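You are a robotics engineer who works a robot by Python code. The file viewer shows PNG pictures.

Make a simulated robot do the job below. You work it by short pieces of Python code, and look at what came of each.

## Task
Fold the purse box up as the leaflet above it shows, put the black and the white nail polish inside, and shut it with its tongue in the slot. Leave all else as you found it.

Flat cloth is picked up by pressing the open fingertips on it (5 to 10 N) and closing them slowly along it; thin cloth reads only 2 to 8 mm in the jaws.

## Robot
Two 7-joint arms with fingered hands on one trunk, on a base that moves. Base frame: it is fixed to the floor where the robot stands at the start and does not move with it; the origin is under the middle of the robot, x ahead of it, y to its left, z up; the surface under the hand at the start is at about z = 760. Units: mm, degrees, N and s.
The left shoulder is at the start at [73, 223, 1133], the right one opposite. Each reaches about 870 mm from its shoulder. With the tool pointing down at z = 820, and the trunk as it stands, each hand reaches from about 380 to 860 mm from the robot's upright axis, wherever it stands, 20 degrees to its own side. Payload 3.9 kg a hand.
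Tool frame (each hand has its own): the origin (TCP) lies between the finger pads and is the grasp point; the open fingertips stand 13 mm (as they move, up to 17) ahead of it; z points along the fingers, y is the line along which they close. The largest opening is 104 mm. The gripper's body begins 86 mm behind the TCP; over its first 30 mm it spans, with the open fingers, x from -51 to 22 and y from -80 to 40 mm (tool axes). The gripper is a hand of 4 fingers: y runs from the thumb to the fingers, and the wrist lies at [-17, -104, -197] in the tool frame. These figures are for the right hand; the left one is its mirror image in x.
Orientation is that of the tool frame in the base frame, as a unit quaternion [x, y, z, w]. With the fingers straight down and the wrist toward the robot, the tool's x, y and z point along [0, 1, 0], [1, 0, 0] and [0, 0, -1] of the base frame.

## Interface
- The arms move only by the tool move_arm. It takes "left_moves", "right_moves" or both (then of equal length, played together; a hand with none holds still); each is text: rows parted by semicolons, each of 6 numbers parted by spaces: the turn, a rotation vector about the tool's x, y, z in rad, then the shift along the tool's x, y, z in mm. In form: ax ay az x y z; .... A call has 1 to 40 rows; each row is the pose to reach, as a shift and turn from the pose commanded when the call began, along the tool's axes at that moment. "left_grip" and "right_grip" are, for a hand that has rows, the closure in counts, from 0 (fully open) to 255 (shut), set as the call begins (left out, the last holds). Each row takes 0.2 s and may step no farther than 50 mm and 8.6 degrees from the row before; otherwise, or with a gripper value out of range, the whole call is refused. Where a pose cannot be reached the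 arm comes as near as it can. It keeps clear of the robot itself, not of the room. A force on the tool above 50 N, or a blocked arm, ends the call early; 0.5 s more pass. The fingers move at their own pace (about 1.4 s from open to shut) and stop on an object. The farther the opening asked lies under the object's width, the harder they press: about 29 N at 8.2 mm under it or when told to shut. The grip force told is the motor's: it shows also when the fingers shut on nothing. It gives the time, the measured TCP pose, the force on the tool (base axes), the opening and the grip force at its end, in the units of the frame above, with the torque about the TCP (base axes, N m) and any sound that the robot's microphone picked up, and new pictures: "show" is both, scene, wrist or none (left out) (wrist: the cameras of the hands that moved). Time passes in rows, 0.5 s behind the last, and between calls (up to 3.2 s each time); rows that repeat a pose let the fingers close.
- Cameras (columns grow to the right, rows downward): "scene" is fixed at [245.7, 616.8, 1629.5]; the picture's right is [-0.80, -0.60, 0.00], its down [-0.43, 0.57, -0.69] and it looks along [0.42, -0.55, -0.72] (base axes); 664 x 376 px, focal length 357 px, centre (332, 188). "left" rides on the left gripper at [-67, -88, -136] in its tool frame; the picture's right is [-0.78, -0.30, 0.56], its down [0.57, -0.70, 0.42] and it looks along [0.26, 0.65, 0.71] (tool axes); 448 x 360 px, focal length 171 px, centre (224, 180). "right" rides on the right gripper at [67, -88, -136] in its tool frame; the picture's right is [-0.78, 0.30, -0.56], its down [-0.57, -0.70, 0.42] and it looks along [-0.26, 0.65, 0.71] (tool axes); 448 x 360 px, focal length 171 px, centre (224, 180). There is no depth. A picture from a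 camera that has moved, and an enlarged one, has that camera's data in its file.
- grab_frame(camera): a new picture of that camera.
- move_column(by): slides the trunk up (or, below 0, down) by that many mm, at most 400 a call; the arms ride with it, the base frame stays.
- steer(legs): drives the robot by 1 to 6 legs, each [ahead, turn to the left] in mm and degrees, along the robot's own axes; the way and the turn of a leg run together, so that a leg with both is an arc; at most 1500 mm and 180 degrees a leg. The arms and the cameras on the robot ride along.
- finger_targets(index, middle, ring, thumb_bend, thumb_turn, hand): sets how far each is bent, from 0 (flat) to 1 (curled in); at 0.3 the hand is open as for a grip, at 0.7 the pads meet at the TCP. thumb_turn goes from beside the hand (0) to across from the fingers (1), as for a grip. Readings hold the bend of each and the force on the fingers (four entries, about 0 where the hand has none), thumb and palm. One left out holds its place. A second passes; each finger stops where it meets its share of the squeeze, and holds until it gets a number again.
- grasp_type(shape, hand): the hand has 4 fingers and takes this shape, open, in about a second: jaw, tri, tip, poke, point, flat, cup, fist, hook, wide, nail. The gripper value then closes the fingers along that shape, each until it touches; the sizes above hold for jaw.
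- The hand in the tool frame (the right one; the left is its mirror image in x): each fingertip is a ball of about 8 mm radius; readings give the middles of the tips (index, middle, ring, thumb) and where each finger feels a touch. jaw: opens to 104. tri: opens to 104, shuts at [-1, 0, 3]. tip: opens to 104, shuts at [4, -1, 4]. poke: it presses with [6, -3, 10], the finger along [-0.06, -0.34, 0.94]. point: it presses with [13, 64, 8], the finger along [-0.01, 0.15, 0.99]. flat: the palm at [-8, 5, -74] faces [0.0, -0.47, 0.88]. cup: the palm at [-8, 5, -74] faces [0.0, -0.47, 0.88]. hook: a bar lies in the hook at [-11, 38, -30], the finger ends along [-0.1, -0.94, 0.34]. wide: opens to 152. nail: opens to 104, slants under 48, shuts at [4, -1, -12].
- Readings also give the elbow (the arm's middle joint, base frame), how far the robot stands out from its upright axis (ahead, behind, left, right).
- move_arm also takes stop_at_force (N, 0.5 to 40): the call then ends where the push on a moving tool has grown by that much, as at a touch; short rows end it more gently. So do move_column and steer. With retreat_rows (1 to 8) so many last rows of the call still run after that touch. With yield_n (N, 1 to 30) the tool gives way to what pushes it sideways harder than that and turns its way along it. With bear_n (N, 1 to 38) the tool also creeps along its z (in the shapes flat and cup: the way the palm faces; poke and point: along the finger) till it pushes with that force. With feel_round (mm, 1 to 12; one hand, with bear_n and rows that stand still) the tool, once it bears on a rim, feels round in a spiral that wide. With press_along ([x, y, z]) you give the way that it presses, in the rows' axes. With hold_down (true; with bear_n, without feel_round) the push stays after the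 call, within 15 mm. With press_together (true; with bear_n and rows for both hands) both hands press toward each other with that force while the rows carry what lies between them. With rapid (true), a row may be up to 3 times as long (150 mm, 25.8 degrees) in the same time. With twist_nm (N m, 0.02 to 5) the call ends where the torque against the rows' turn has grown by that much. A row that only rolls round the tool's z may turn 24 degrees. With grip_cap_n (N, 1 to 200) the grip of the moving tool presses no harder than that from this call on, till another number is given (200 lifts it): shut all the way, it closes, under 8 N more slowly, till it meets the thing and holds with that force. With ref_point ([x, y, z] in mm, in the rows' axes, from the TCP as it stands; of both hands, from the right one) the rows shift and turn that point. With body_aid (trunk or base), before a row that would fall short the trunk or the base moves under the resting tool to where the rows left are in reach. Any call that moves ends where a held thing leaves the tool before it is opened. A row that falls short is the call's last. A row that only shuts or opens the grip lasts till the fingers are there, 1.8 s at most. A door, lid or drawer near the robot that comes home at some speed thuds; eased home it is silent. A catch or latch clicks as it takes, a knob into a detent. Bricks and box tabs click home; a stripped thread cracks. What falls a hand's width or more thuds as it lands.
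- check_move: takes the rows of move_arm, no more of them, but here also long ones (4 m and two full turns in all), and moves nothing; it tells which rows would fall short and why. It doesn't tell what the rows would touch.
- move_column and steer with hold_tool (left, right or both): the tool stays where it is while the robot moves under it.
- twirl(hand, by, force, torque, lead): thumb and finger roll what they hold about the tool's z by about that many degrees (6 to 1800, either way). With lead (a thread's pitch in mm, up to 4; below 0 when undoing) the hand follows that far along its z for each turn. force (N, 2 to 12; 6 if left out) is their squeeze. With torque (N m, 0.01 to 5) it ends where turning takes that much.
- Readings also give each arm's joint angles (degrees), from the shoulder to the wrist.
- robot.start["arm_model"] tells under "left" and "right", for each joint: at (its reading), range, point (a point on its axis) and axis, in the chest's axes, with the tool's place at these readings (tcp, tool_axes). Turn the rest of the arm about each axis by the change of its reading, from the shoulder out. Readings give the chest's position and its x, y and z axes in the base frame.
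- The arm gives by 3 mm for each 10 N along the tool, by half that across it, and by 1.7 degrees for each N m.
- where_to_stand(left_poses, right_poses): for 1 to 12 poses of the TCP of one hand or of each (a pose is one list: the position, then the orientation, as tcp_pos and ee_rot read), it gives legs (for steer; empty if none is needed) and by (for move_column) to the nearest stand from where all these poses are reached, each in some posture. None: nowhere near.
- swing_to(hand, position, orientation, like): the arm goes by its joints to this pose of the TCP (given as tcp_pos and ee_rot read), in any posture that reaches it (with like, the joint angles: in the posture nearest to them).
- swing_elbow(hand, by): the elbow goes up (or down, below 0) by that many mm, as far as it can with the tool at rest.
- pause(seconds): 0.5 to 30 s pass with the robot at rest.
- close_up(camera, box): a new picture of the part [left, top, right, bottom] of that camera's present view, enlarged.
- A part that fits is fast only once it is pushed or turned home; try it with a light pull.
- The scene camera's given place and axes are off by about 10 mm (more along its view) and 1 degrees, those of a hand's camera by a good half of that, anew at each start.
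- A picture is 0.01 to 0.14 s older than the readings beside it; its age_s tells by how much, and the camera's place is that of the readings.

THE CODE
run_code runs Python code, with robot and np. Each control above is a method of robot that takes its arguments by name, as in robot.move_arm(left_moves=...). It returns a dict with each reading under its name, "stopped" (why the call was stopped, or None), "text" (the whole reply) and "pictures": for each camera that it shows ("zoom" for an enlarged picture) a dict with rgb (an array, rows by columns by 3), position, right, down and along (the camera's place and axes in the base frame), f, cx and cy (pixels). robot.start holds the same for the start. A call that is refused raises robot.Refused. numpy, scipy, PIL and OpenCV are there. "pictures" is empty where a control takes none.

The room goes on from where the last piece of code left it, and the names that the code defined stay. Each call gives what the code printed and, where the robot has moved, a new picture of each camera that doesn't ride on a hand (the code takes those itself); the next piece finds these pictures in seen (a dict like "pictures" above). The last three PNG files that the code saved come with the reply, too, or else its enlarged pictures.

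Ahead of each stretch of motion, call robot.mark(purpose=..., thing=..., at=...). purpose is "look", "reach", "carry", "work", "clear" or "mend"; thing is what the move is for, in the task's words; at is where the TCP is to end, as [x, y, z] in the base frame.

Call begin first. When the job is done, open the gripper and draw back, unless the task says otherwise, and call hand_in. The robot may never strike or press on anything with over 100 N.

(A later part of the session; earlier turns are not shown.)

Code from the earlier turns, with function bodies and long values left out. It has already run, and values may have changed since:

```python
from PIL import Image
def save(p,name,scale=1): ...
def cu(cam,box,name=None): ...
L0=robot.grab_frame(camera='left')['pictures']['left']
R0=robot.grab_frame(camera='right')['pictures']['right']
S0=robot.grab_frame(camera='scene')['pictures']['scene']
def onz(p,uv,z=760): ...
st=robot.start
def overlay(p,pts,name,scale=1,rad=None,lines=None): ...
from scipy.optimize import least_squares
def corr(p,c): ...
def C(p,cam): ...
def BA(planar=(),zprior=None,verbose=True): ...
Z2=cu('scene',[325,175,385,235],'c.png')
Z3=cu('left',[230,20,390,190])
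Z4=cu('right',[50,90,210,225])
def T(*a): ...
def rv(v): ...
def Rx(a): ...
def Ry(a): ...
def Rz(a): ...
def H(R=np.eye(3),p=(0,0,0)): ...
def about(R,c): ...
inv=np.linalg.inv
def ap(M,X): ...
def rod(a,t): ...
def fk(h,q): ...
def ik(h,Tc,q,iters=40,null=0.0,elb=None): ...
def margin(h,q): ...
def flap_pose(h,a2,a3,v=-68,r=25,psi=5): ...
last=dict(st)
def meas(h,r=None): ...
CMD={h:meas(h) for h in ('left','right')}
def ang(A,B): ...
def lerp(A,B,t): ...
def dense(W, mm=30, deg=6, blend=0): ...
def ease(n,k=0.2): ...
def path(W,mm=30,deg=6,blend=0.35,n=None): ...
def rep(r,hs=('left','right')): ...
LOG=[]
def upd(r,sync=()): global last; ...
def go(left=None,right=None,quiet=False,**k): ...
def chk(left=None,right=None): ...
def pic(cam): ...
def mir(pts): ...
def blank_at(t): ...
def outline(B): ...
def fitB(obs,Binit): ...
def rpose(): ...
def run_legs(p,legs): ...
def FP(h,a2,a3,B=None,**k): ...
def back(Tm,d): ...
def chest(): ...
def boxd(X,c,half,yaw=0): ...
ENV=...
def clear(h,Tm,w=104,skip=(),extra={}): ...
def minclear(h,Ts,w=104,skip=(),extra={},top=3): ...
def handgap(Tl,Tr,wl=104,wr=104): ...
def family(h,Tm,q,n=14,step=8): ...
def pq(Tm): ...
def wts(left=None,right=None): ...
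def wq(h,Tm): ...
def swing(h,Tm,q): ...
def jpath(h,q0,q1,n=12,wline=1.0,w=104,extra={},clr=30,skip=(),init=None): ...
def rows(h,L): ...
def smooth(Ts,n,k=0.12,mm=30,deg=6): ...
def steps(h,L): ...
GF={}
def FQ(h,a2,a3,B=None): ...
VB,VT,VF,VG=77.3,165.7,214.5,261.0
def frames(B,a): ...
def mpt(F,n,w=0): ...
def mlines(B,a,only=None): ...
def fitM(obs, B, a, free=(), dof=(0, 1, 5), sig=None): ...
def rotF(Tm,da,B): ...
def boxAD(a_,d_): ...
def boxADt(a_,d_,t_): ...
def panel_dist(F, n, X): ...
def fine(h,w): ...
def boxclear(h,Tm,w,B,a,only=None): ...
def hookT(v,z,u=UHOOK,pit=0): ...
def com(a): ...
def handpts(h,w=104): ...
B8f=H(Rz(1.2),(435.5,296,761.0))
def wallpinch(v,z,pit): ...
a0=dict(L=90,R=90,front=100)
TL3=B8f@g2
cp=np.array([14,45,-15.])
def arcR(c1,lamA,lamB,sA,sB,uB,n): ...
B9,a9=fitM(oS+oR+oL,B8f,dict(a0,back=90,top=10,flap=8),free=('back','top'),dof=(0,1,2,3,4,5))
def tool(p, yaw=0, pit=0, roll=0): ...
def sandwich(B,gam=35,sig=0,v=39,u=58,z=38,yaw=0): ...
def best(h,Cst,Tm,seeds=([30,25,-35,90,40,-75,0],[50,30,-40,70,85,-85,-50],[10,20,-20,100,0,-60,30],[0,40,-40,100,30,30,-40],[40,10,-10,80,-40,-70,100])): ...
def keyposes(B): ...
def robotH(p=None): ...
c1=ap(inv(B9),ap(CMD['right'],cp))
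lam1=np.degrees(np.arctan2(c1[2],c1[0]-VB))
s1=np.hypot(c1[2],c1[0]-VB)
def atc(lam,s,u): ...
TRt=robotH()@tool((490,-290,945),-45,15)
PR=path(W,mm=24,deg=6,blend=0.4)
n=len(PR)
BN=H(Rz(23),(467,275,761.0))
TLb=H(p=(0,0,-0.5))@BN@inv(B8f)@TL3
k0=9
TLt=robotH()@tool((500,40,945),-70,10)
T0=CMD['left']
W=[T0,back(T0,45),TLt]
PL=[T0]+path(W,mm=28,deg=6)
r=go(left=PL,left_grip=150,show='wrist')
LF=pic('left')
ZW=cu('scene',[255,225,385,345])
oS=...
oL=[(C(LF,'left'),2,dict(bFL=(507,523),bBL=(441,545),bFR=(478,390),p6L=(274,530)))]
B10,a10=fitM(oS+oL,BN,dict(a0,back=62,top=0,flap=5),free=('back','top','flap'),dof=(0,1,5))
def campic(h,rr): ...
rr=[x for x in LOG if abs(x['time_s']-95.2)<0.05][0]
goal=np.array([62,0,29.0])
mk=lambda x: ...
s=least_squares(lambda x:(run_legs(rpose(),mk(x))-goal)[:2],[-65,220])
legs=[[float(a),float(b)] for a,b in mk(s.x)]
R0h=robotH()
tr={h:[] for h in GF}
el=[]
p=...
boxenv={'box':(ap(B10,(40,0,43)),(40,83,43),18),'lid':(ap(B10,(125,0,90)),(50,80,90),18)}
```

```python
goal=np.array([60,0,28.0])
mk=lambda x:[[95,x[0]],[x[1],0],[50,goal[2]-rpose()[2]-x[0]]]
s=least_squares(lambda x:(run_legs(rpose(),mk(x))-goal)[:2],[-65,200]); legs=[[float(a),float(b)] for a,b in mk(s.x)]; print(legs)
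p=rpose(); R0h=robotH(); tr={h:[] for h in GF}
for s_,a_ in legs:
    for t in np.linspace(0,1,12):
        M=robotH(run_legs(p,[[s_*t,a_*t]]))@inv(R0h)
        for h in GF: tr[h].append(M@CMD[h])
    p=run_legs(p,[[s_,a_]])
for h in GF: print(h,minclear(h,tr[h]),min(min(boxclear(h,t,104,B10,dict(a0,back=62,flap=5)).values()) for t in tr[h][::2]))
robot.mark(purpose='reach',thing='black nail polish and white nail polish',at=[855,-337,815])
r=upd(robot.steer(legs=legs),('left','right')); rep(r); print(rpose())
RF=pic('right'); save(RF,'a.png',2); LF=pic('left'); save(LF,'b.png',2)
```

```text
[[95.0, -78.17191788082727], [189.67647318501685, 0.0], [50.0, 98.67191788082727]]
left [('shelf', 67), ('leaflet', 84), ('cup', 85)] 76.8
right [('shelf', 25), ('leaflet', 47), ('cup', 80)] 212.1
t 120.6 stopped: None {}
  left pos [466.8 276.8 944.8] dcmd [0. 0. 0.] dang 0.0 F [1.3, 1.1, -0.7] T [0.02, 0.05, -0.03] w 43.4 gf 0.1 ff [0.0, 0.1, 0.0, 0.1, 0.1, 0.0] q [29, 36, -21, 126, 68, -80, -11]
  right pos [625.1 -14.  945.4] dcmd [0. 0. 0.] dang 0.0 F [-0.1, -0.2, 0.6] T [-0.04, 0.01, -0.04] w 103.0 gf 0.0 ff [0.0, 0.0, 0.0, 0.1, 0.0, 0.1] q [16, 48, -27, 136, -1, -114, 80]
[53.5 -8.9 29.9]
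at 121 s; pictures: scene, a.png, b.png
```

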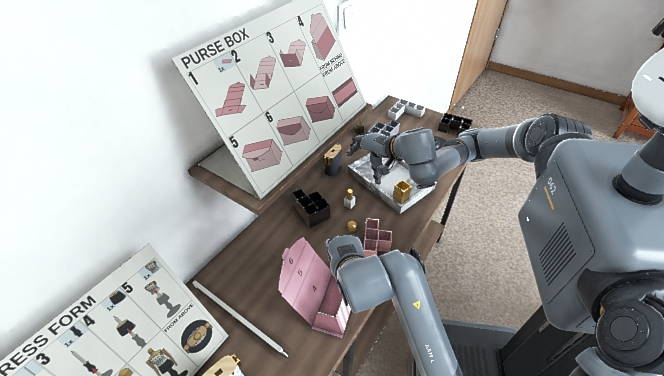

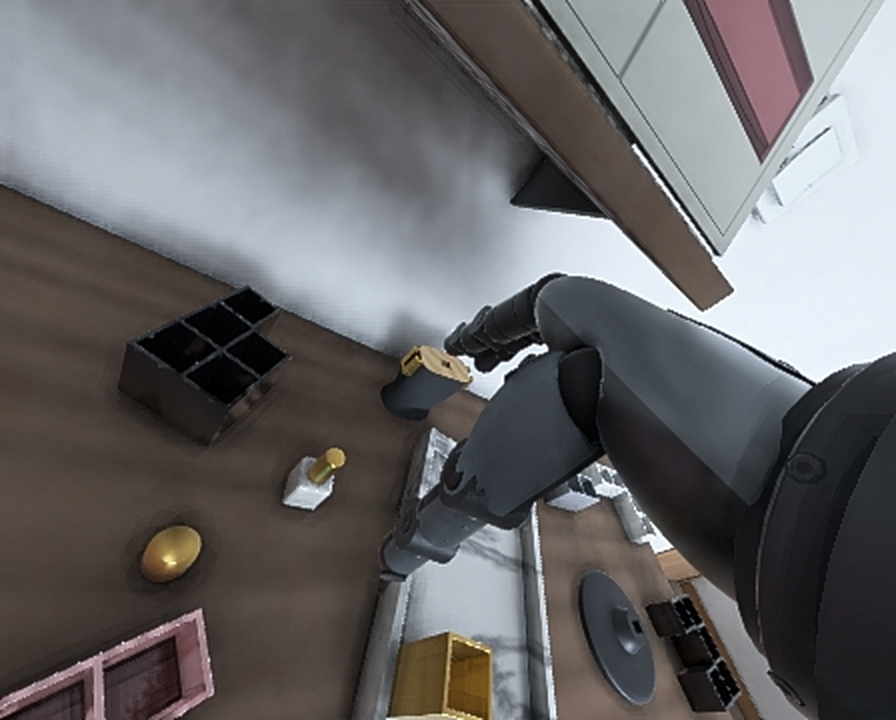

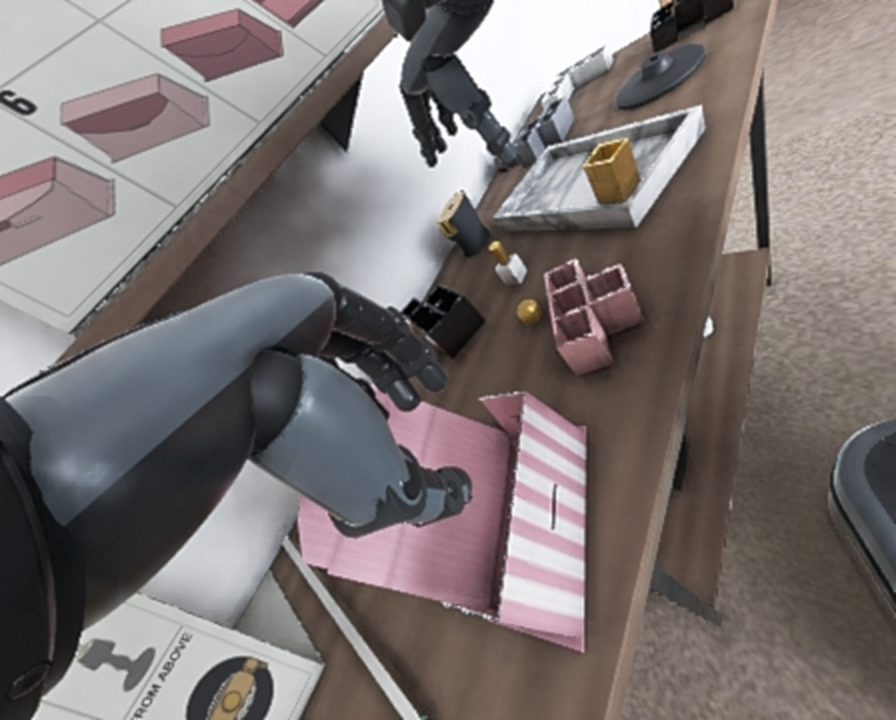

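```python
Za=cu('right',[125,210,195,266]); save(Za,'a.png',2)
Zb=cu('left',[210,165,330,335]); save(Zb,'b.png',2)
Zc=cu('scene',[335,110,395,150]); save(Zc,'c.png',1.5)
```

```text
at 121 s; pictures: a.png, b.png, c.png
```

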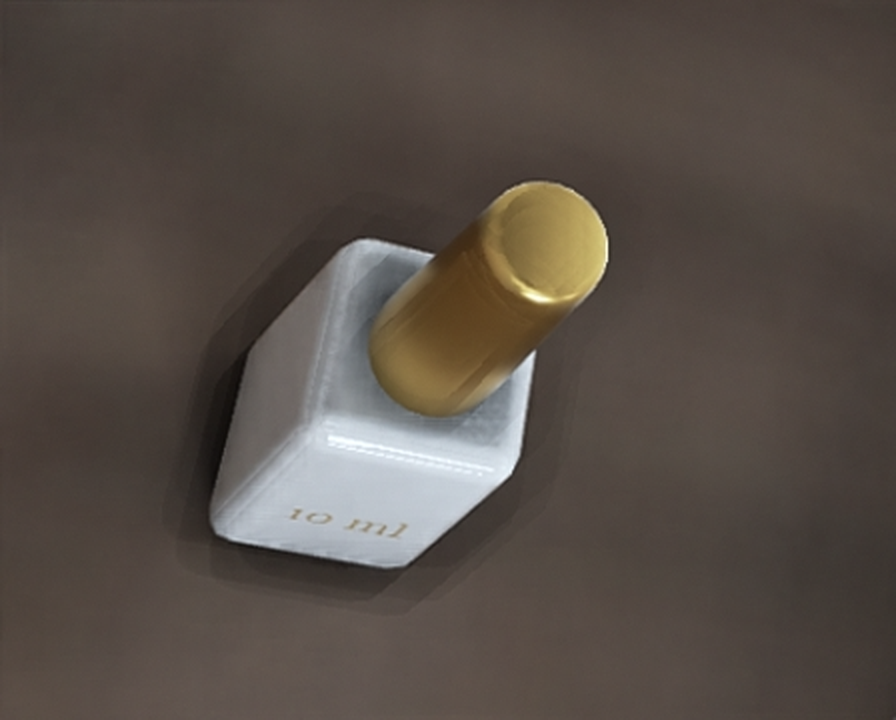

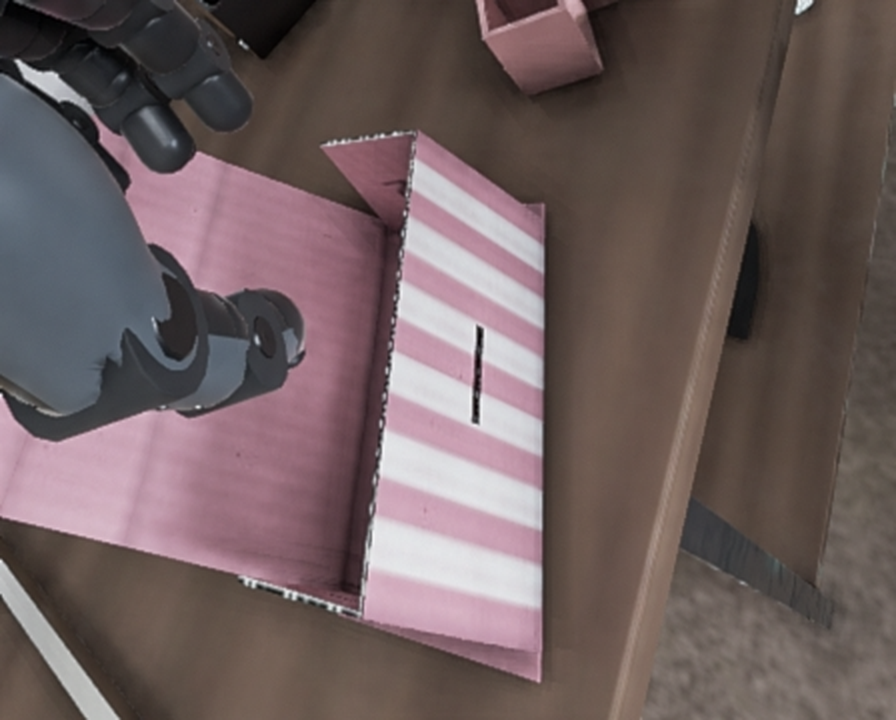

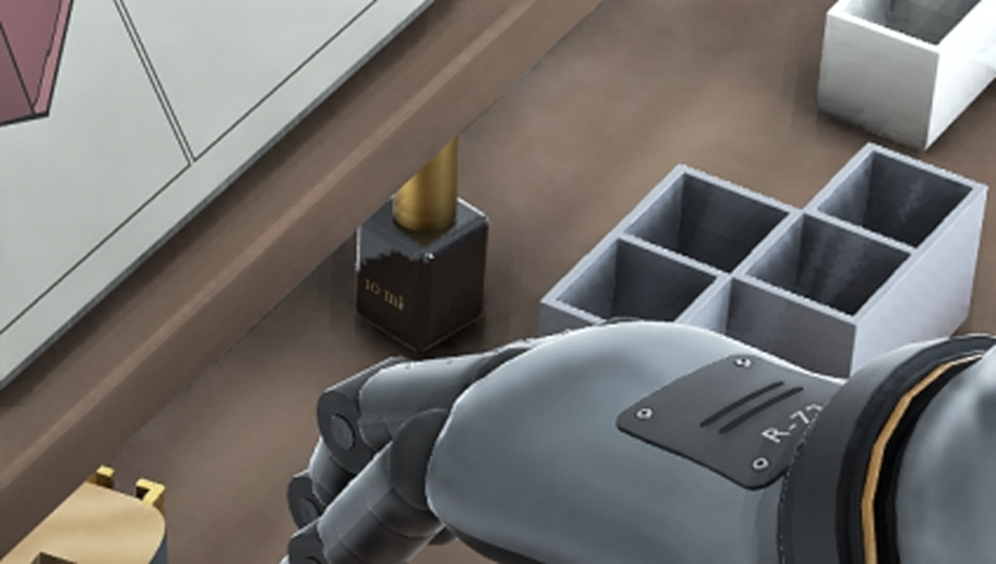

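```python
za=C(Za,'right')
Wtop,e=T((za,2,(553,238)),(C(Z3,'left'),2,(490,186)),(C(Z4,'right'),2,(735,349)),(C(Z2,'scene'),1,(300,99))); print('white top',Wtop,e)
print('cap dia',122/2*((Wtop-za['position'])@za['along'])/za['f'],[onz(za,np.array(u)/2,760.5) for u in [(208,540),(403,572),(246,355)]])
p108=C(campic('right',[x for x in LOG if abs(x['time_s']-107.9)<0.05][0]),'right'); zc=C(Zc,'scene')
print('black top',onz(p108,(453/2,258/2),Wtop[2]),'neck scene',onz(zc,(424/1.5,218/1.5),793),'black tri',T((p108,2,(444,269)),(zc,1.5,(424,218))))
rf=C(RF,'right'); print('wall',[onz(rf,np.array(u)/2,760.1) for u in [(3,185),(235,287),(385,353),(495,403)]],[onz(p108,np.array(u)/2,760.1) for u in [(3,110),(310,222),(425,268)]])
oL=[(C(Zb,'left'),2,dict(bFL=(541,681),bFR=(545,204),cLt=(362,618),cRt=(416,131),fRot=(321,146),fLot=(240,579))),(C(LF,'left'),2,dict(p5L=(329,577),p6L=(304,564)))]
B10,a10=fitM(oS+oL,B10,dict(a0,back=62,top=0,flap=5),free=('back','top','flap'),dof=(0,1,5))
print('grey',[onz(zc,np.array(u)/1.5,816) for u in [(541,300),(683,164),(872,143),(987,188),(857,322)]])
```

```text
white top [662.4  -3.8 828.7] [0.4, 1.0, 1.0, 1.4]
cap dia 14.354806872793024 [array([649.4,   8.3, 760.5]), array([650.6, -17. , 760.5]), array([674. ,  10.1, 760.5])]
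black top [ 844.2 -324.8  828.7] neck scene [ 857.8 -340.3  793. ] black tri (array([ 859.4, -341.2,  790.8]), [1.2, 1.2])
wall [array([858.5, 301.8, 760.1]), array([868. , 122. , 760.1]), array([878.1, -69.7, 760.1]), array([ 885.6, -285.9,  760.1])] [array([858.7, 241.7, 760.1]), array([883.2, -66.2, 760.1]), array([ 887.3, -321.4,  760.1])]
pose [460.1 271.4 761. ] rpy [ 0.   0.  19.5] {'L': 90.0, 'R': 90.0, 'front': 100.0, 'back': 56.2, 'top': 14.8, 'flap': -3.9} res [ 0.9 -0.2 -0.6 -0.3 -2.1 -0.1  0.2  0.7 -0.1 -0.8 -1.6 -0.6  0.4 -0.2  0.4  0.6 -0.4 -0.1 -0.1 -0.3  0.5 -0.5 -0.6  1.6 -1.7 -0.8 -0.2  0.5 -0.7  0.9  1.8
  0.5  2.   0.4  1.8 -0.1  1.4  0.1 -0.3 -1.6 -0.1 -0.3]
grey [array([ 795.4, -302.6,  816. ]), array([ 798.4, -376.2,  816. ]), array([ 762.4, -415.3,  816. ]), array([ 726.9, -416.1,  816. ]), array([ 724.1, -344.4,  816. ])]
at 121 s; pictures: none, as the robot has not moved
```

```python
ENV['wall']=((975,0,1000),(100,2000,1000),2.6); ENV['greyorg']=((761,-360,788),(38,58,28),0)
ENV['brk1']=((850,-72,1030),(40,4,36),2.6); ENV['brk2']=((835,322,1030),(40,4,36),2.6)
aL=dict(a0,back=60,top=3,flap=5)
def capgrasp(h,c,yaw,roll=15,z=818.0):
    s=1 if h=='right' else -1
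    return tool((c[0],c[1],z),yaw,0,roll)@H(p=(s*1.5,0,0))
BK=np.array([857.5,-339.5]); WH=Wtop[:2]
for yw in (-85,-70,-55):
    g=capgrasp('right',BK,yw); m,q=best('right',chest(),g); print('R',yw,int(m),None if q is None else np.round(q).astype(int),minclear('right',[g],36))
for yw in (-75,-60,-45):
    g=capgrasp('left',WH,yw); m,q=best('left',chest(),g); print('L',yw,int(m),np.round(q).astype(int),minclear('left',[g,H(p=(0,0,50))@g],36))
for h,u in (('right',-28),('left',27)):
  for ry in ((-45,-20,0,30,45,60,90) if h=='right' else (-100,-80,-60)):
    g=capgrasp(h,ap(B10,(47,u,0)),19.5+ry,z=820); m,q=best(h,chest(),g); print(h,ry,int(m),np.round(q).astype(int),min(boxclear(h,g,28,B10,aL).items(),key=lambda x:x[1]),minclear(h,[g,H(p=(0,0,95))@g],30,top=1))
```

```text
R -85 32 [ 34  26  35  57 -33 -81  87] [('wall', -16), ('greyorg', 19), ('table', 38)]
R -70 37 [ 27  27  31  66 -21 -78  74] [('wall', 6), ('greyorg', 28), ('table', 38)]
R -55 44 [  8  57   1  77  22 -71  87] [('wall', 1), ('greyorg', 35), ('table', 38)]
L -75 21 [ 83  -1 -80  59  91 -41 -39] [('shelf', -1), ('leaflet', 19), ('table', 43)]
L -60 22 [ 77  -1 -79  65  66 -42 -10] [('shelf', 19), ('leaflet', 41), ('table', 43)]
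L -45 19 [ 73  -3 -77  66  47 -49  12] [('shelf', 30), ('table', 43), ('leaflet', 53)]
right -45 11 [  18  -10  -40   93  -36 -104   96] ('R', -9.3) [('table', 40)]
right -20 21 [ 16   2 -43 105 -21 -93  78] ('front', -7.3) [('table', 40)]
right 0 30 [ 24  22 -49 113   3 -85  76] ('front', -7.5) [('table', 40)]
right 30 31 [ 17  12 -32 112  18 -79  30] ('front', -2.1) [('table', 40)]
right 45 33 [ 22  18 -31 110  35 -77  18] ('front', 3.2) [('table', 40)]
right 60 37 [ 30  28 -36 107  55 -72   7] ('R', 8.3) [('shelf', 40)]
right 90 49 [ 54  40 -54  93  94 -66 -24] ('R', 7.0) [('shelf', -10)]
left -100 42 [  81   58 -105   88  -34   39   74] ('front', -3.7) [('table', 45)]
left -80 31 [ 32  43 -39 113  67 -66 -42] ('front', 2.9) [('table', 45)]
left -60 26 [ 27  40 -40 117  46 -66 -17] ('front', -4.0) [('table', 45)]
at 121 s; pictures: none, as the robot has not moved
```

```python
for yw,rl in ((-70,20),(-70,25),(-65,22),(-75,25),(-60,20)):
    g=capgrasp('right',BK,yw,rl); p_,r_=handpts('right',32); X=ap(g,p_); d=boxd(X,*ENV['wall'])-r_; print(yw,rl,np.argsort(d)[:3],np.sort(d)[:3],minclear('right',[g],32,skip=('wall',),top=2))
GR=capgrasp('right',BK,-70,23); GL=capgrasp('left',WH,-50,15)
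HR=H(p=(-22,4,55))@GR; HL=H(p=(-8,4,42))@GL
Wr=[CMD['right'],tool((690,-240,930),-45,5,12),HR]
Wl=[CMD['left'],tool((520,130,925),-45,5,10),HL]
PR=path(Wr,mm=30,deg=6,blend=0.45); PL=path(Wl,mm=30,deg=6,blend=0.45,n=len(PR)+3); PRx=PR+PR[-1:]*3
print(len(PR),minclear('right',PR,70),minclear('left',PL,40),min(min(boxclear('left',t,40,B10,aL).values()) for t in PL),min(handgap(a,b,40,70) for a,b in zip(PL,PRx)))
r=chk(left=PL+[GL],right=PRx+[GR])
```

```text
-70 20 [4 3 2] [ 6.5  9.6 12.7] [('greyorg', 26), ('table', 35)]
-70 25 [4 3 2] [ 6.5 11.3 16.1] [('greyorg', 25), ('table', 33)]
-65 22 [4 3 2] [ 4.8  8.  11.3] [('greyorg', 29), ('table', 35)]
-75 25 [4 3 2] [ 8.3 13.7 19. ] [('greyorg', 22), ('table', 33)]
-60 20 [4 3 2] [3.3 5.3 7.3] [('greyorg', 33), ('table', 35)]
17 [('shelf', 3), ('wall', 21), ('leaflet', 27)] [('shelf', 38), ('pink', 57), ('leaflet', 61)] 71.4 150.53109960088275
every row is in reach
left fingertips at the last pose, as now bent (base frame): [[675.0, -32.0, 811.0], [689.0, -19.0, 818.0], [704.0, -7.0, 826.0], [643.0, 19.0, 815.0]]
right fingertips at the last pose, as now bent (base frame): [[889.0, -389.0, 820.0], [871.0, -400.0, 811.0], [849.0, -407.0, 805.0], [838.0, -283.0, 818.0]]
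at 121 s; pictures: scene
```

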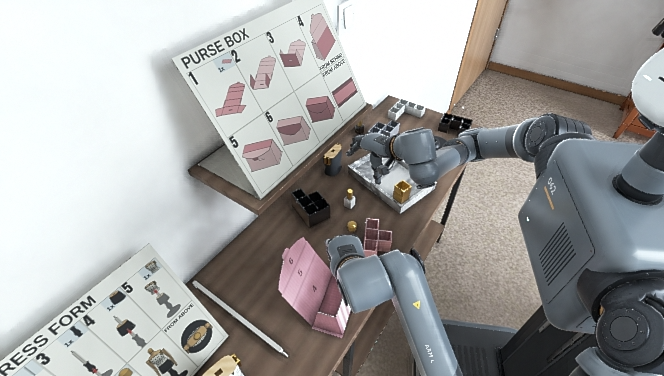

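```python
GR=capgrasp('right',BK,-73,19); HR=H(p=(-18,2,52))@GR
Wr=[CMD['right'],tool((655,-290,915),-45,8,12),HR]
PR=path(Wr,mm=30,deg=6,blend=0.42); PL=path(Wl,mm=30,deg=6,blend=0.45,n=len(PR)+1); PRx=PR+PR[-1:]*1
mc=minclear('right',PR,60); print(len(PR),mc,steps('left',PL))
r=chk(left=PL,right=PRx)
if mc[0][1]>=15 and r['text'].startswith('every'):
    robot.mark(purpose='reach',thing='black nail polish (right hand) and white nail polish (left hand)',at=GR[:3,3].tolist())
    r=go(left=PL+PL[-1:],right=PRx,left_grip=165,right_grip=168)
    RF=pic('right'); LF=pic('left')
    overlay(C(RF,'right'),[(BK[0],BK[1],z) for z in (793,828.7)],'a.png',2,7.2); overlay(C(LF,'left'),[(WH[0],WH[1],z) for z in (793,828.7)],'b.png',2,7.2)
```

```text
19 [('wall', 21), ('shelf', 27), ('greyorg', 37)] (np.float64(1.614558255487524), np.float64(21.887676644909682))
every row is in reach
left fingertips at the last pose, as now bent (base frame): [[667.0, -28.0, 854.0], [681.0, -15.0, 860.0], [696.0, -3.0, 868.0], [635.0, 23.0, 857.0]]
right fingertips at the last pose, as now bent (base frame): [[869.0, -388.0, 871.0], [849.0, -399.0, 864.0], [826.0, -404.0, 859.0], [823.0, -280.0, 870.0]]
t 124.9 stopped: None {}
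  left pos [654.4  -1.  857.3] dcmd [ 1.1 -0.2 -2.3] dang 0.2 F [-0.2, 0.5, 1.2] T [-0.01, -0.01, -0.01] w 35.1 gf 0.0 ff [0.0, 0.1, 0.0, 0.0, 0.0, 0.1] q [68, -2, -66, 73, 46, -57, 1]
  right pos [ 841.4 -339.9  874.6] dcmd [ 0.5 -2.8  4.1] dang 0.4 F [0.0, 0.3, 0.1] T [0.01, 0.0, 0.02] w 35.0 gf 0.1 ff [0.1, 0.0, 0.0, 0.0, 0.0, 0.1] q [12, 47, 12, 83, 5, -88, 95]
  | left joints allow a turn about the tool's z of: [40.0, -60.0] | right joints allow a turn about the tool's z of: [80.0, -90.0]
at 125 s; pictures: scene, a.png, b.png
```

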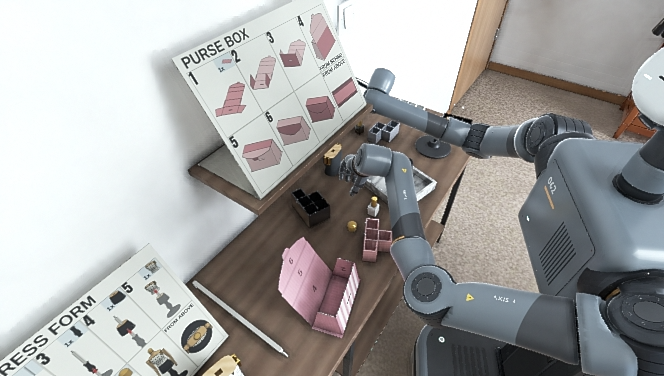

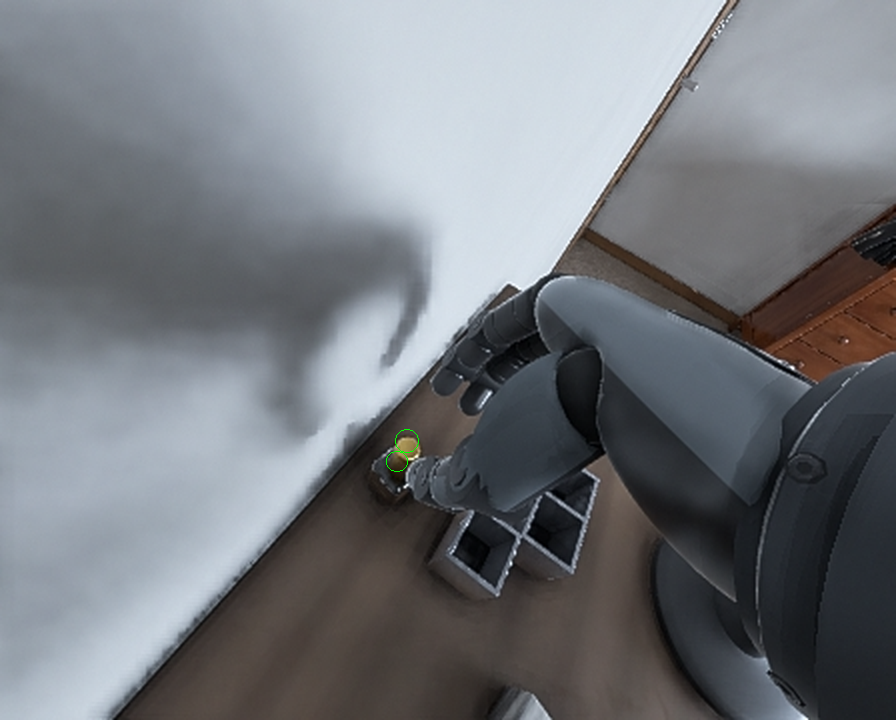

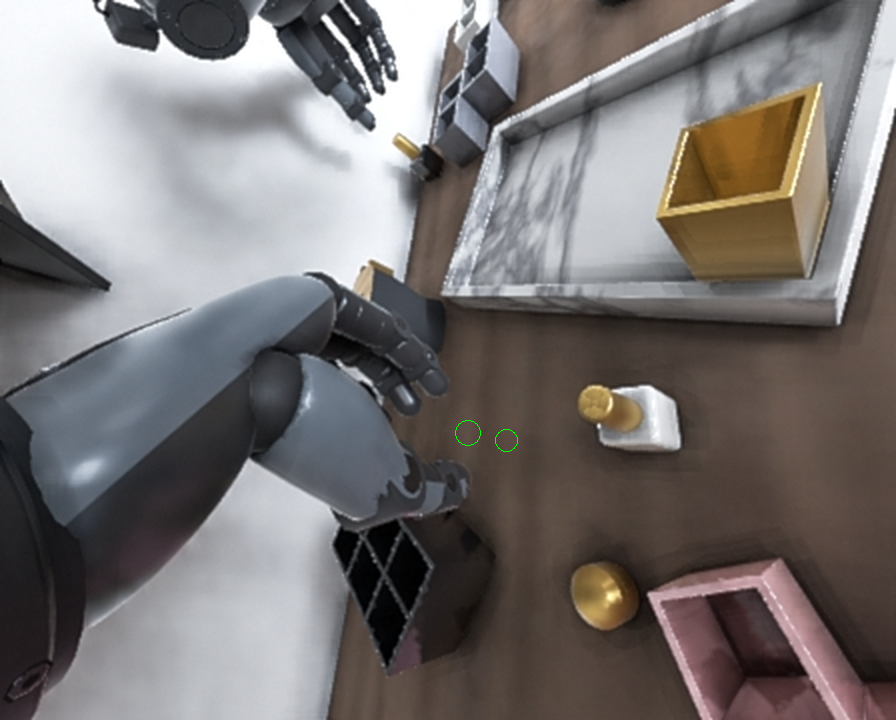

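```python
Za=cu('left',[275,175,355,240]); save(Za,'a.png',2)
Zb=cu('right',[170,195,240,255]); save(Zb,'b.png',2)
Zc=cu('scene',[335,180,400,240]); save(Zc,'c.png',1.5)
Zd=cu('left',[180,50,250,106])
print(r['text'][-600:])
```

```text
0.0, 0.0, 0.0, 0.0, 0.1]
right_fingertips: [[8.9, 25.8, 4.5], [-11.1, 25.0, 3.7], [-32.5, 25.3, 0.8], [-0.3, -27.3, 2.7]]
right_joint angles: [12.3, 46.9, 11.5, 82.6, 5.4, -88.5, 94.8]
right_elbow: [407.2, -307.2, 951.4]
left joints allow a turn about the tool's z of: [40.0, -60.0]
right joints allow a turn about the tool's z of: [80.0, -90.0]
trunk travel left (down, up): [-585.0, 355.0]
robot x, y, heading: [53.5, -8.9, 29.9]
stands out: [573.0, 240.0, 297.0, 738.0]
chest position: [55.1, -8.1, 1134.0]
chest axes: [[0.8675, 0.4974, -0.0001], [-0.4974, 0.8675, 0.0002], [0.0002, -0.0001, 1.0]]
at 125 s; pictures: a.png, b.png, c.png
```

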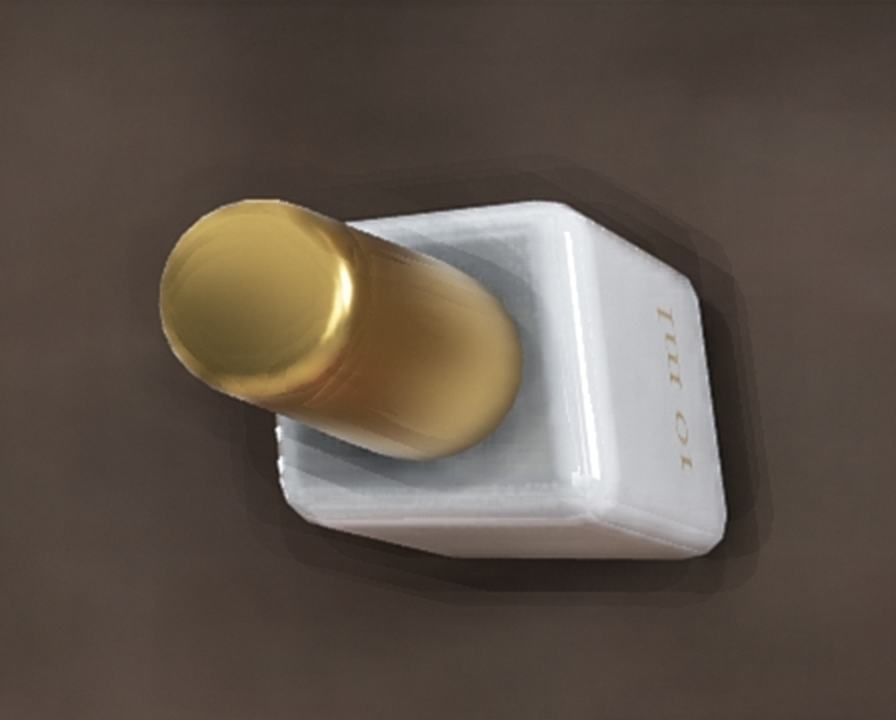

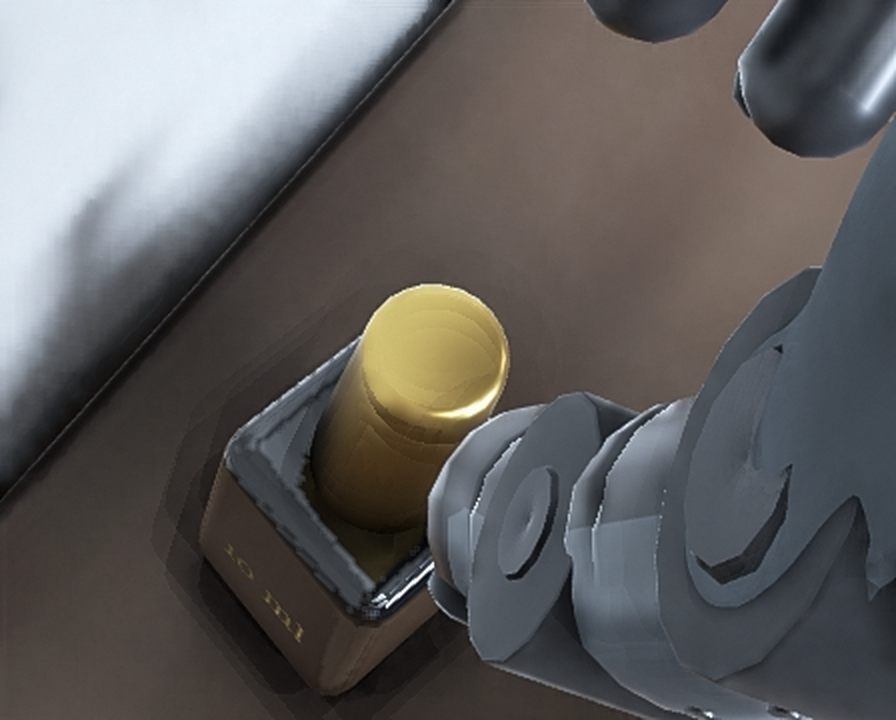

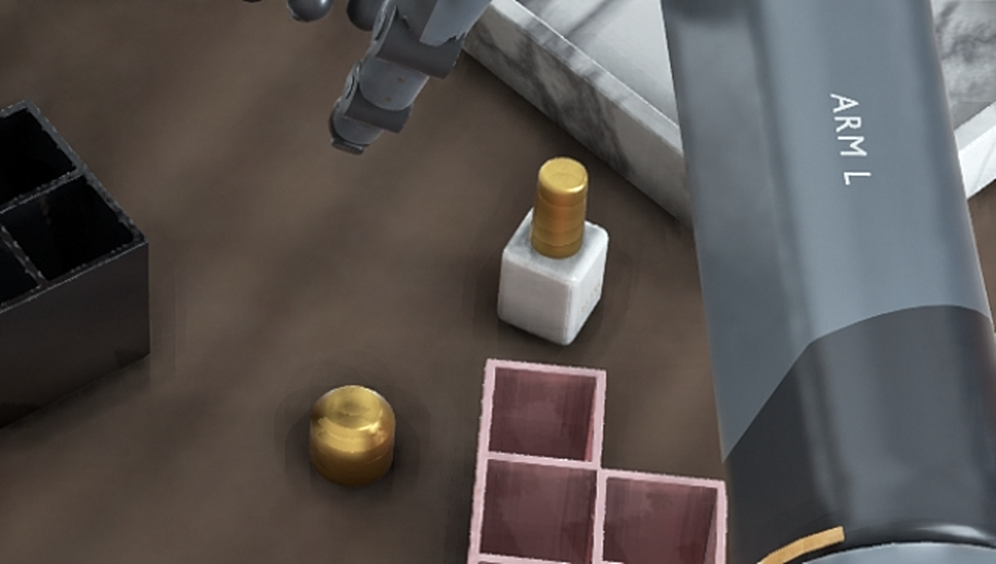

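```python
Wt2,e=T((C(Za,'left'),2,(250,290)),(C(Zc,'scene'),1.5,(564,172))); print('white',Wt2,e,onz(C(Za,'left'),(125,145),828.7))
Bt=onz(C(Zb,'right'),(436/2,348/2),828.7); print('black',Bt, T((C(Zb,'right'),2,(436,348)),(C(LF,'left'),2,(396,139))))
print('wall',[onz(C(Zb,'right'),np.array(u)/2,760.1) for u in [(3,500),(452,3)]],last['left_elbow'])
Sn=pic('scene'); im=np.concatenate([np.asarray(S0['rgb'])[90:290,270:490],np.asarray(Sn['rgb'])[90:290,270:490]],1); Image.fromarray(im.astype('uint8')).resize((1320,600),Image.LANCZOS).save('a.png')
```

```text
white [587.9 -24.1 829.2] [1.4, 1.4] [589.8 -24.3 828.7]
black [ 854.  -336.6  828.7] (array([ 853.8, -335.5,  830.7]), [0.2, 0.2])
wall [array([ 890. , -315.5,  760.1]), array([ 895. , -412.3,  760.1])] [283.3, 273.2, 1024.8]
at 125 s; pictures: a.png
```

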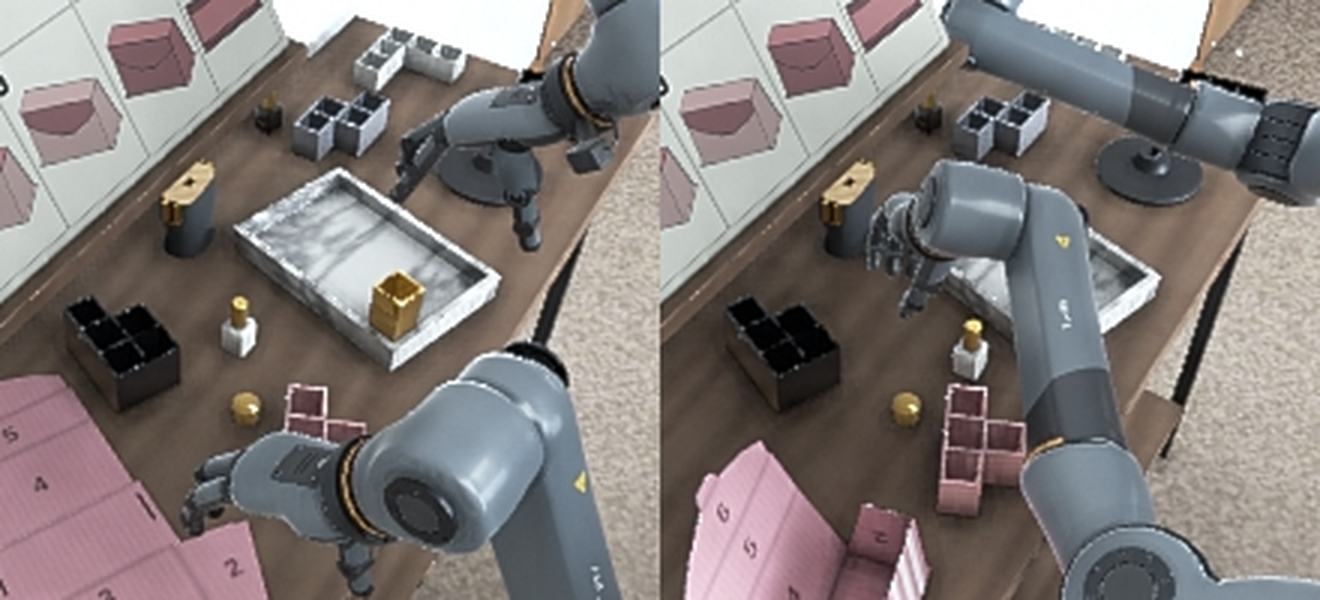

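```python
WH=np.array([589.4,-24.3]); BK=np.array([854.0,-336.4])
GR=capgrasp('right',BK,-73,19); GL=capgrasp('left',WH,-50,15)
PL=path([CMD['left'],H(p=(0,0,39))@GL,GL],mm=12,deg=5,blend=0.3); PR=path([CMD['right'],H(p=(-2,0,30))@GR,GR],n=len(PL),blend=0.4)
print(minclear('left',PL,35),minclear('right',PR,35))
robot.mark(purpose='reach',thing='black nail polish (right hand) and white nail polish (left hand)',at=GR[:3,3].tolist())
r=go(left=PL,right=PR)
Za=cu('left',[180,170,290,260]); overlay(C(Za,'left'),[(WH[0],WH[1],z) for z in (828.7,)],'a.png',2,7.2)
Zb=cu('right',[165,170,275,260]); overlay(C(Zb,'right'),[(BK[0],BK[1],z) for z in (828.7,)],'b.png',2,7.2)
```

```text
[('pink', 37), ('shelf', 40), ('tray', 42)] [('wall', 10), ('greyorg', 21), ('table', 36)]
t 127.6 stopped: None {}
  left pos [588.5 -24.1 816.9] dcmd [ 0.2  1.1 -0.7] dang 0.3 F [-0.3, 0.0, -0.1] T [-0.02, -0.04, 0.02] w 35.1 gf 0.2 ff [0.0, 0.0, 0.0, 0.1, 0.0, 0.0] q [60, 2, -74, 86, 35, -59, 12]
  right pos [ 855.7 -339.5  820.8] dcmd [ 0.3 -3.5  2.3] dang 0.3 F [1.3, -0.7, -0.2] T [0.0, -0.01, 0.01] w 35.0 gf 0.1 ff [0.0, 0.1, 0.1, 0.0, 0.0, 0.0] q [13, 45, 8, 75, 4, -81, 98]
  | left joints allow a turn about the tool's z of: [60.0, -50.0] | right joints allow a turn about the tool's z of: [60.0, -80.0]
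at 128 s; pictures: scene, a.png, b.png
```

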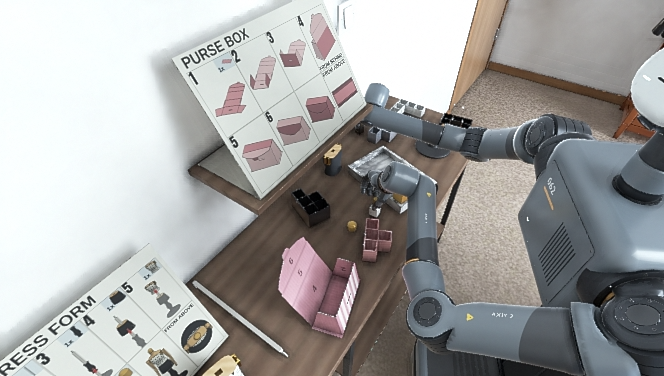

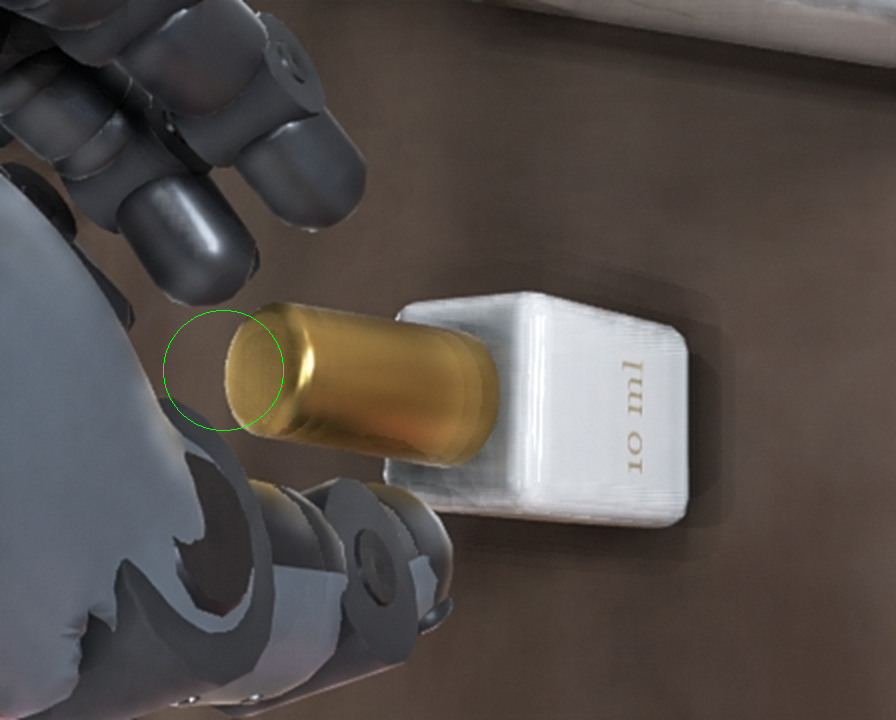

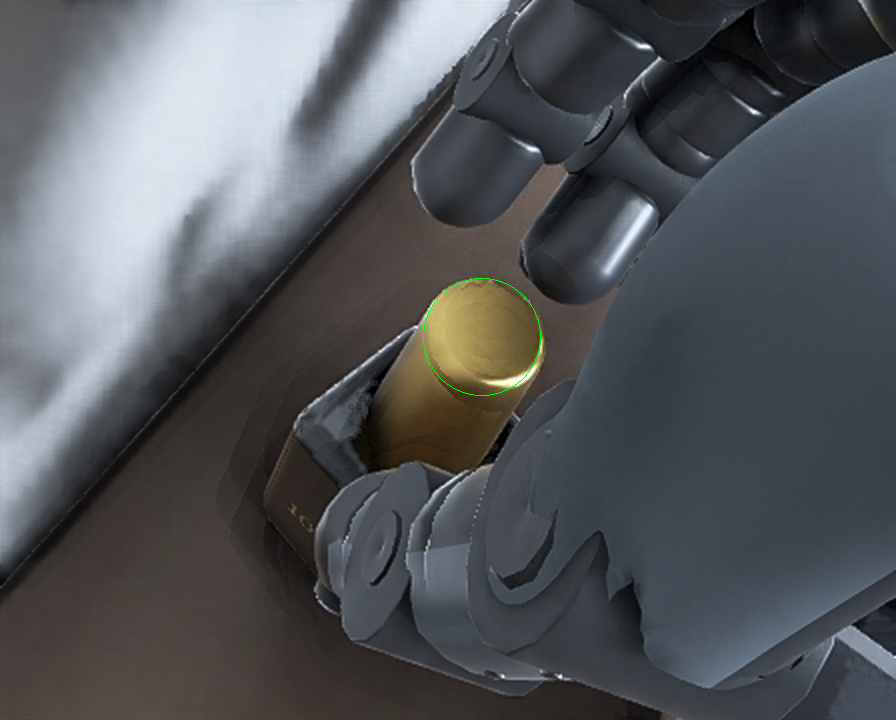

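```python
za=C(Za,'left'); Wn=onz(za,(259/2,369/2),828.7); print(Wn,onz(za,(688/2,512/2),761.5),onz(za,(688/2,335/2),761.5),T((za,2,(259,369)),(C(Zc,'scene'),1.5,(564,172))))
Zc2=cu('scene',[335,180,400,240]); save(Zc2,'c.png',1.5)
```

```text
[582.6 -25.2 828.7] [568.6 -15.8 761.5] [571.7 -39.9 761.5] (array([587.3, -25.6, 825.7]), [0.6, 0.6])
at 128 s; pictures: c.png
```

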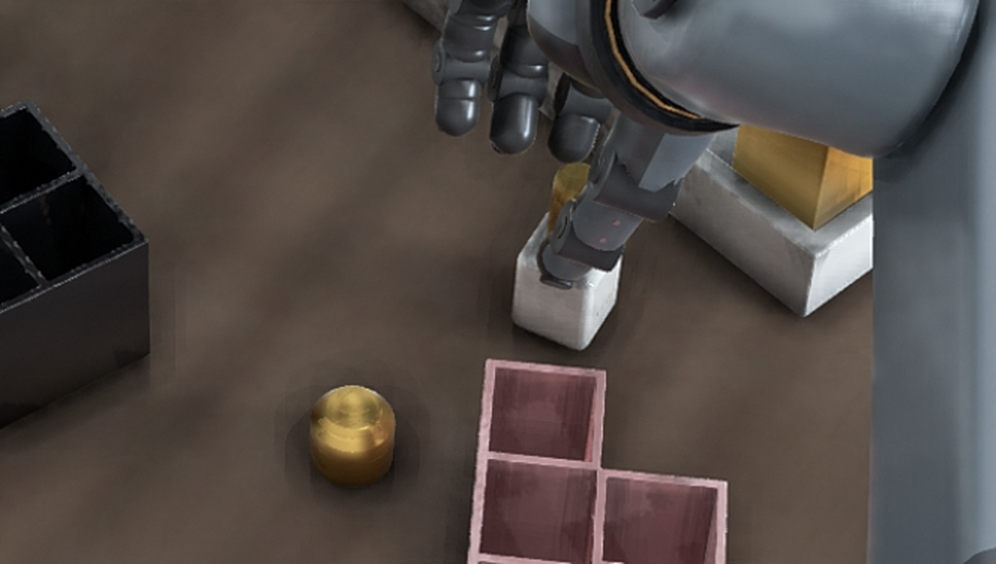

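```python
Za2=cu('left',[180,170,290,260]); d=np.abs(np.asarray(Za2['rgb']).astype(float)-np.asarray(Za['rgb'])).mean(); 
def goldc(p):
    a=np.asarray(p['rgb']).astype(float); m=(a[...,0]>110)&(a[...,0]-a[...,2]>55); yy,xx=np.nonzero(m); return np.array([xx.mean(),yy.mean()])
print(d,goldc(Za),goldc(Za2))
if np.linalg.norm(goldc(Za)-goldc(Za2))<2:
    WH=np.array([583.0,-25.4]); GL=capgrasp('left',WH,-50,15)
    TLg=H(p=(0,-1.0,0.5))@GL; TRg=H(p=(-0.3,3.2,-2.2))@GR
    r=go(left=[lerp(CMD['left'],TLg,.5),TLg],right=[lerp(CMD['right'],TRg,.5),TRg])
    r=go(left=[TLg]*4,right=[TRg]*4,left_grip=255,right_grip=255,grip_cap_n=9)
    for h in GF: print(last.get(h+'_touch'),last[h+'_fingertips'])
    Za=cu('left',[180,170,290,260]); save(Za,'a.png',2); Zb=cu('right',[165,170,275,260]); save(Zb,'b.png',2)
```

```text
2.6027364417989416 [182.1 189.3] [181.6 188.9]
t 128.3 stopped: None {}
  left pos [583.2 -26.2 817.2] dcmd [ 1.3  1.1 -0.9] dang 0.2 F [-0.9, 0.2, -0.8] T [0.0, -0.03, 0.0] w 35.1 gf 0.2 ff [0.0, 0.0, 0.0, 0.1, 0.0, 0.0] q [60, 2, -74, 87, 35, -60, 13]
  right pos [ 854.9 -336.1  816.8] dcmd [-0.2 -3.3  0.5] dang 0.3 F [-0.9, 0.4, -0.2] T [-0.02, 0.02, -0.01] w 35.0 gf 0.1 ff [0.1, 0.0, 0.0, 0.1, 0.1, 0.0] q [14, 45, 7, 74, 4, -81, 98]
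  | left joints allow a turn about the tool's z of: [60.0, -50.0] | right joints allow a turn about the tool's z of: [60.0, -80.0]
t 130.4 stopped: None {}
  left pos [582.9 -26.3 817.2] dcmd [ 1.   1.  -0.9] dang 0.3 F [-0.3, -0.1, -0.5] T [-0.01, 0.01, -0.02] w 6.2 gf 8.1 ff [5.7, 1.0, 0.1, 0.1, 6.4, 0.1] q [60, 2, -74, 87, 35, -60, 13]
  right pos [ 854.8 -335.8  817. ] dcmd [-0.3 -3.   0.7] dang 0.3 F [0.0, 0.8, 0.6] T [0.04, -0.01, 0.0] w 8.1 gf 6.1 ff [2.8, 2.8, 0.0, 0.0, 5.7, 0.0] q [14, 45, 7, 74, 4, -81, 98]
  | left joints allow a turn about the tool's z of: [60.0, -50.0] | right joints allow a turn about the tool's z of: [60.0, -80.0]
[[-4.6, 5.5, 5.9], [4.3, 3.8, 1.8], None, [-0.2, -9.0, 3.3]] [[-7.8, 11.0, 4.6], [11.1, 7.6, 3.3], [31.0, 2.3, -0.8], [0.9, -15.7, 2.9]]
[[4.5, 7.8, 2.8], [-7.8, 9.3, 4.6], None, [-2.7, -5.9, 3.7]] [[8.0, 11.9, 3.9], [-11.0, 13.4, 3.9], [-30.4, 7.1, 1.3], [0.0, -12.1, 3.5]]
at 130 s; pictures: scene, a.png, b.png
```

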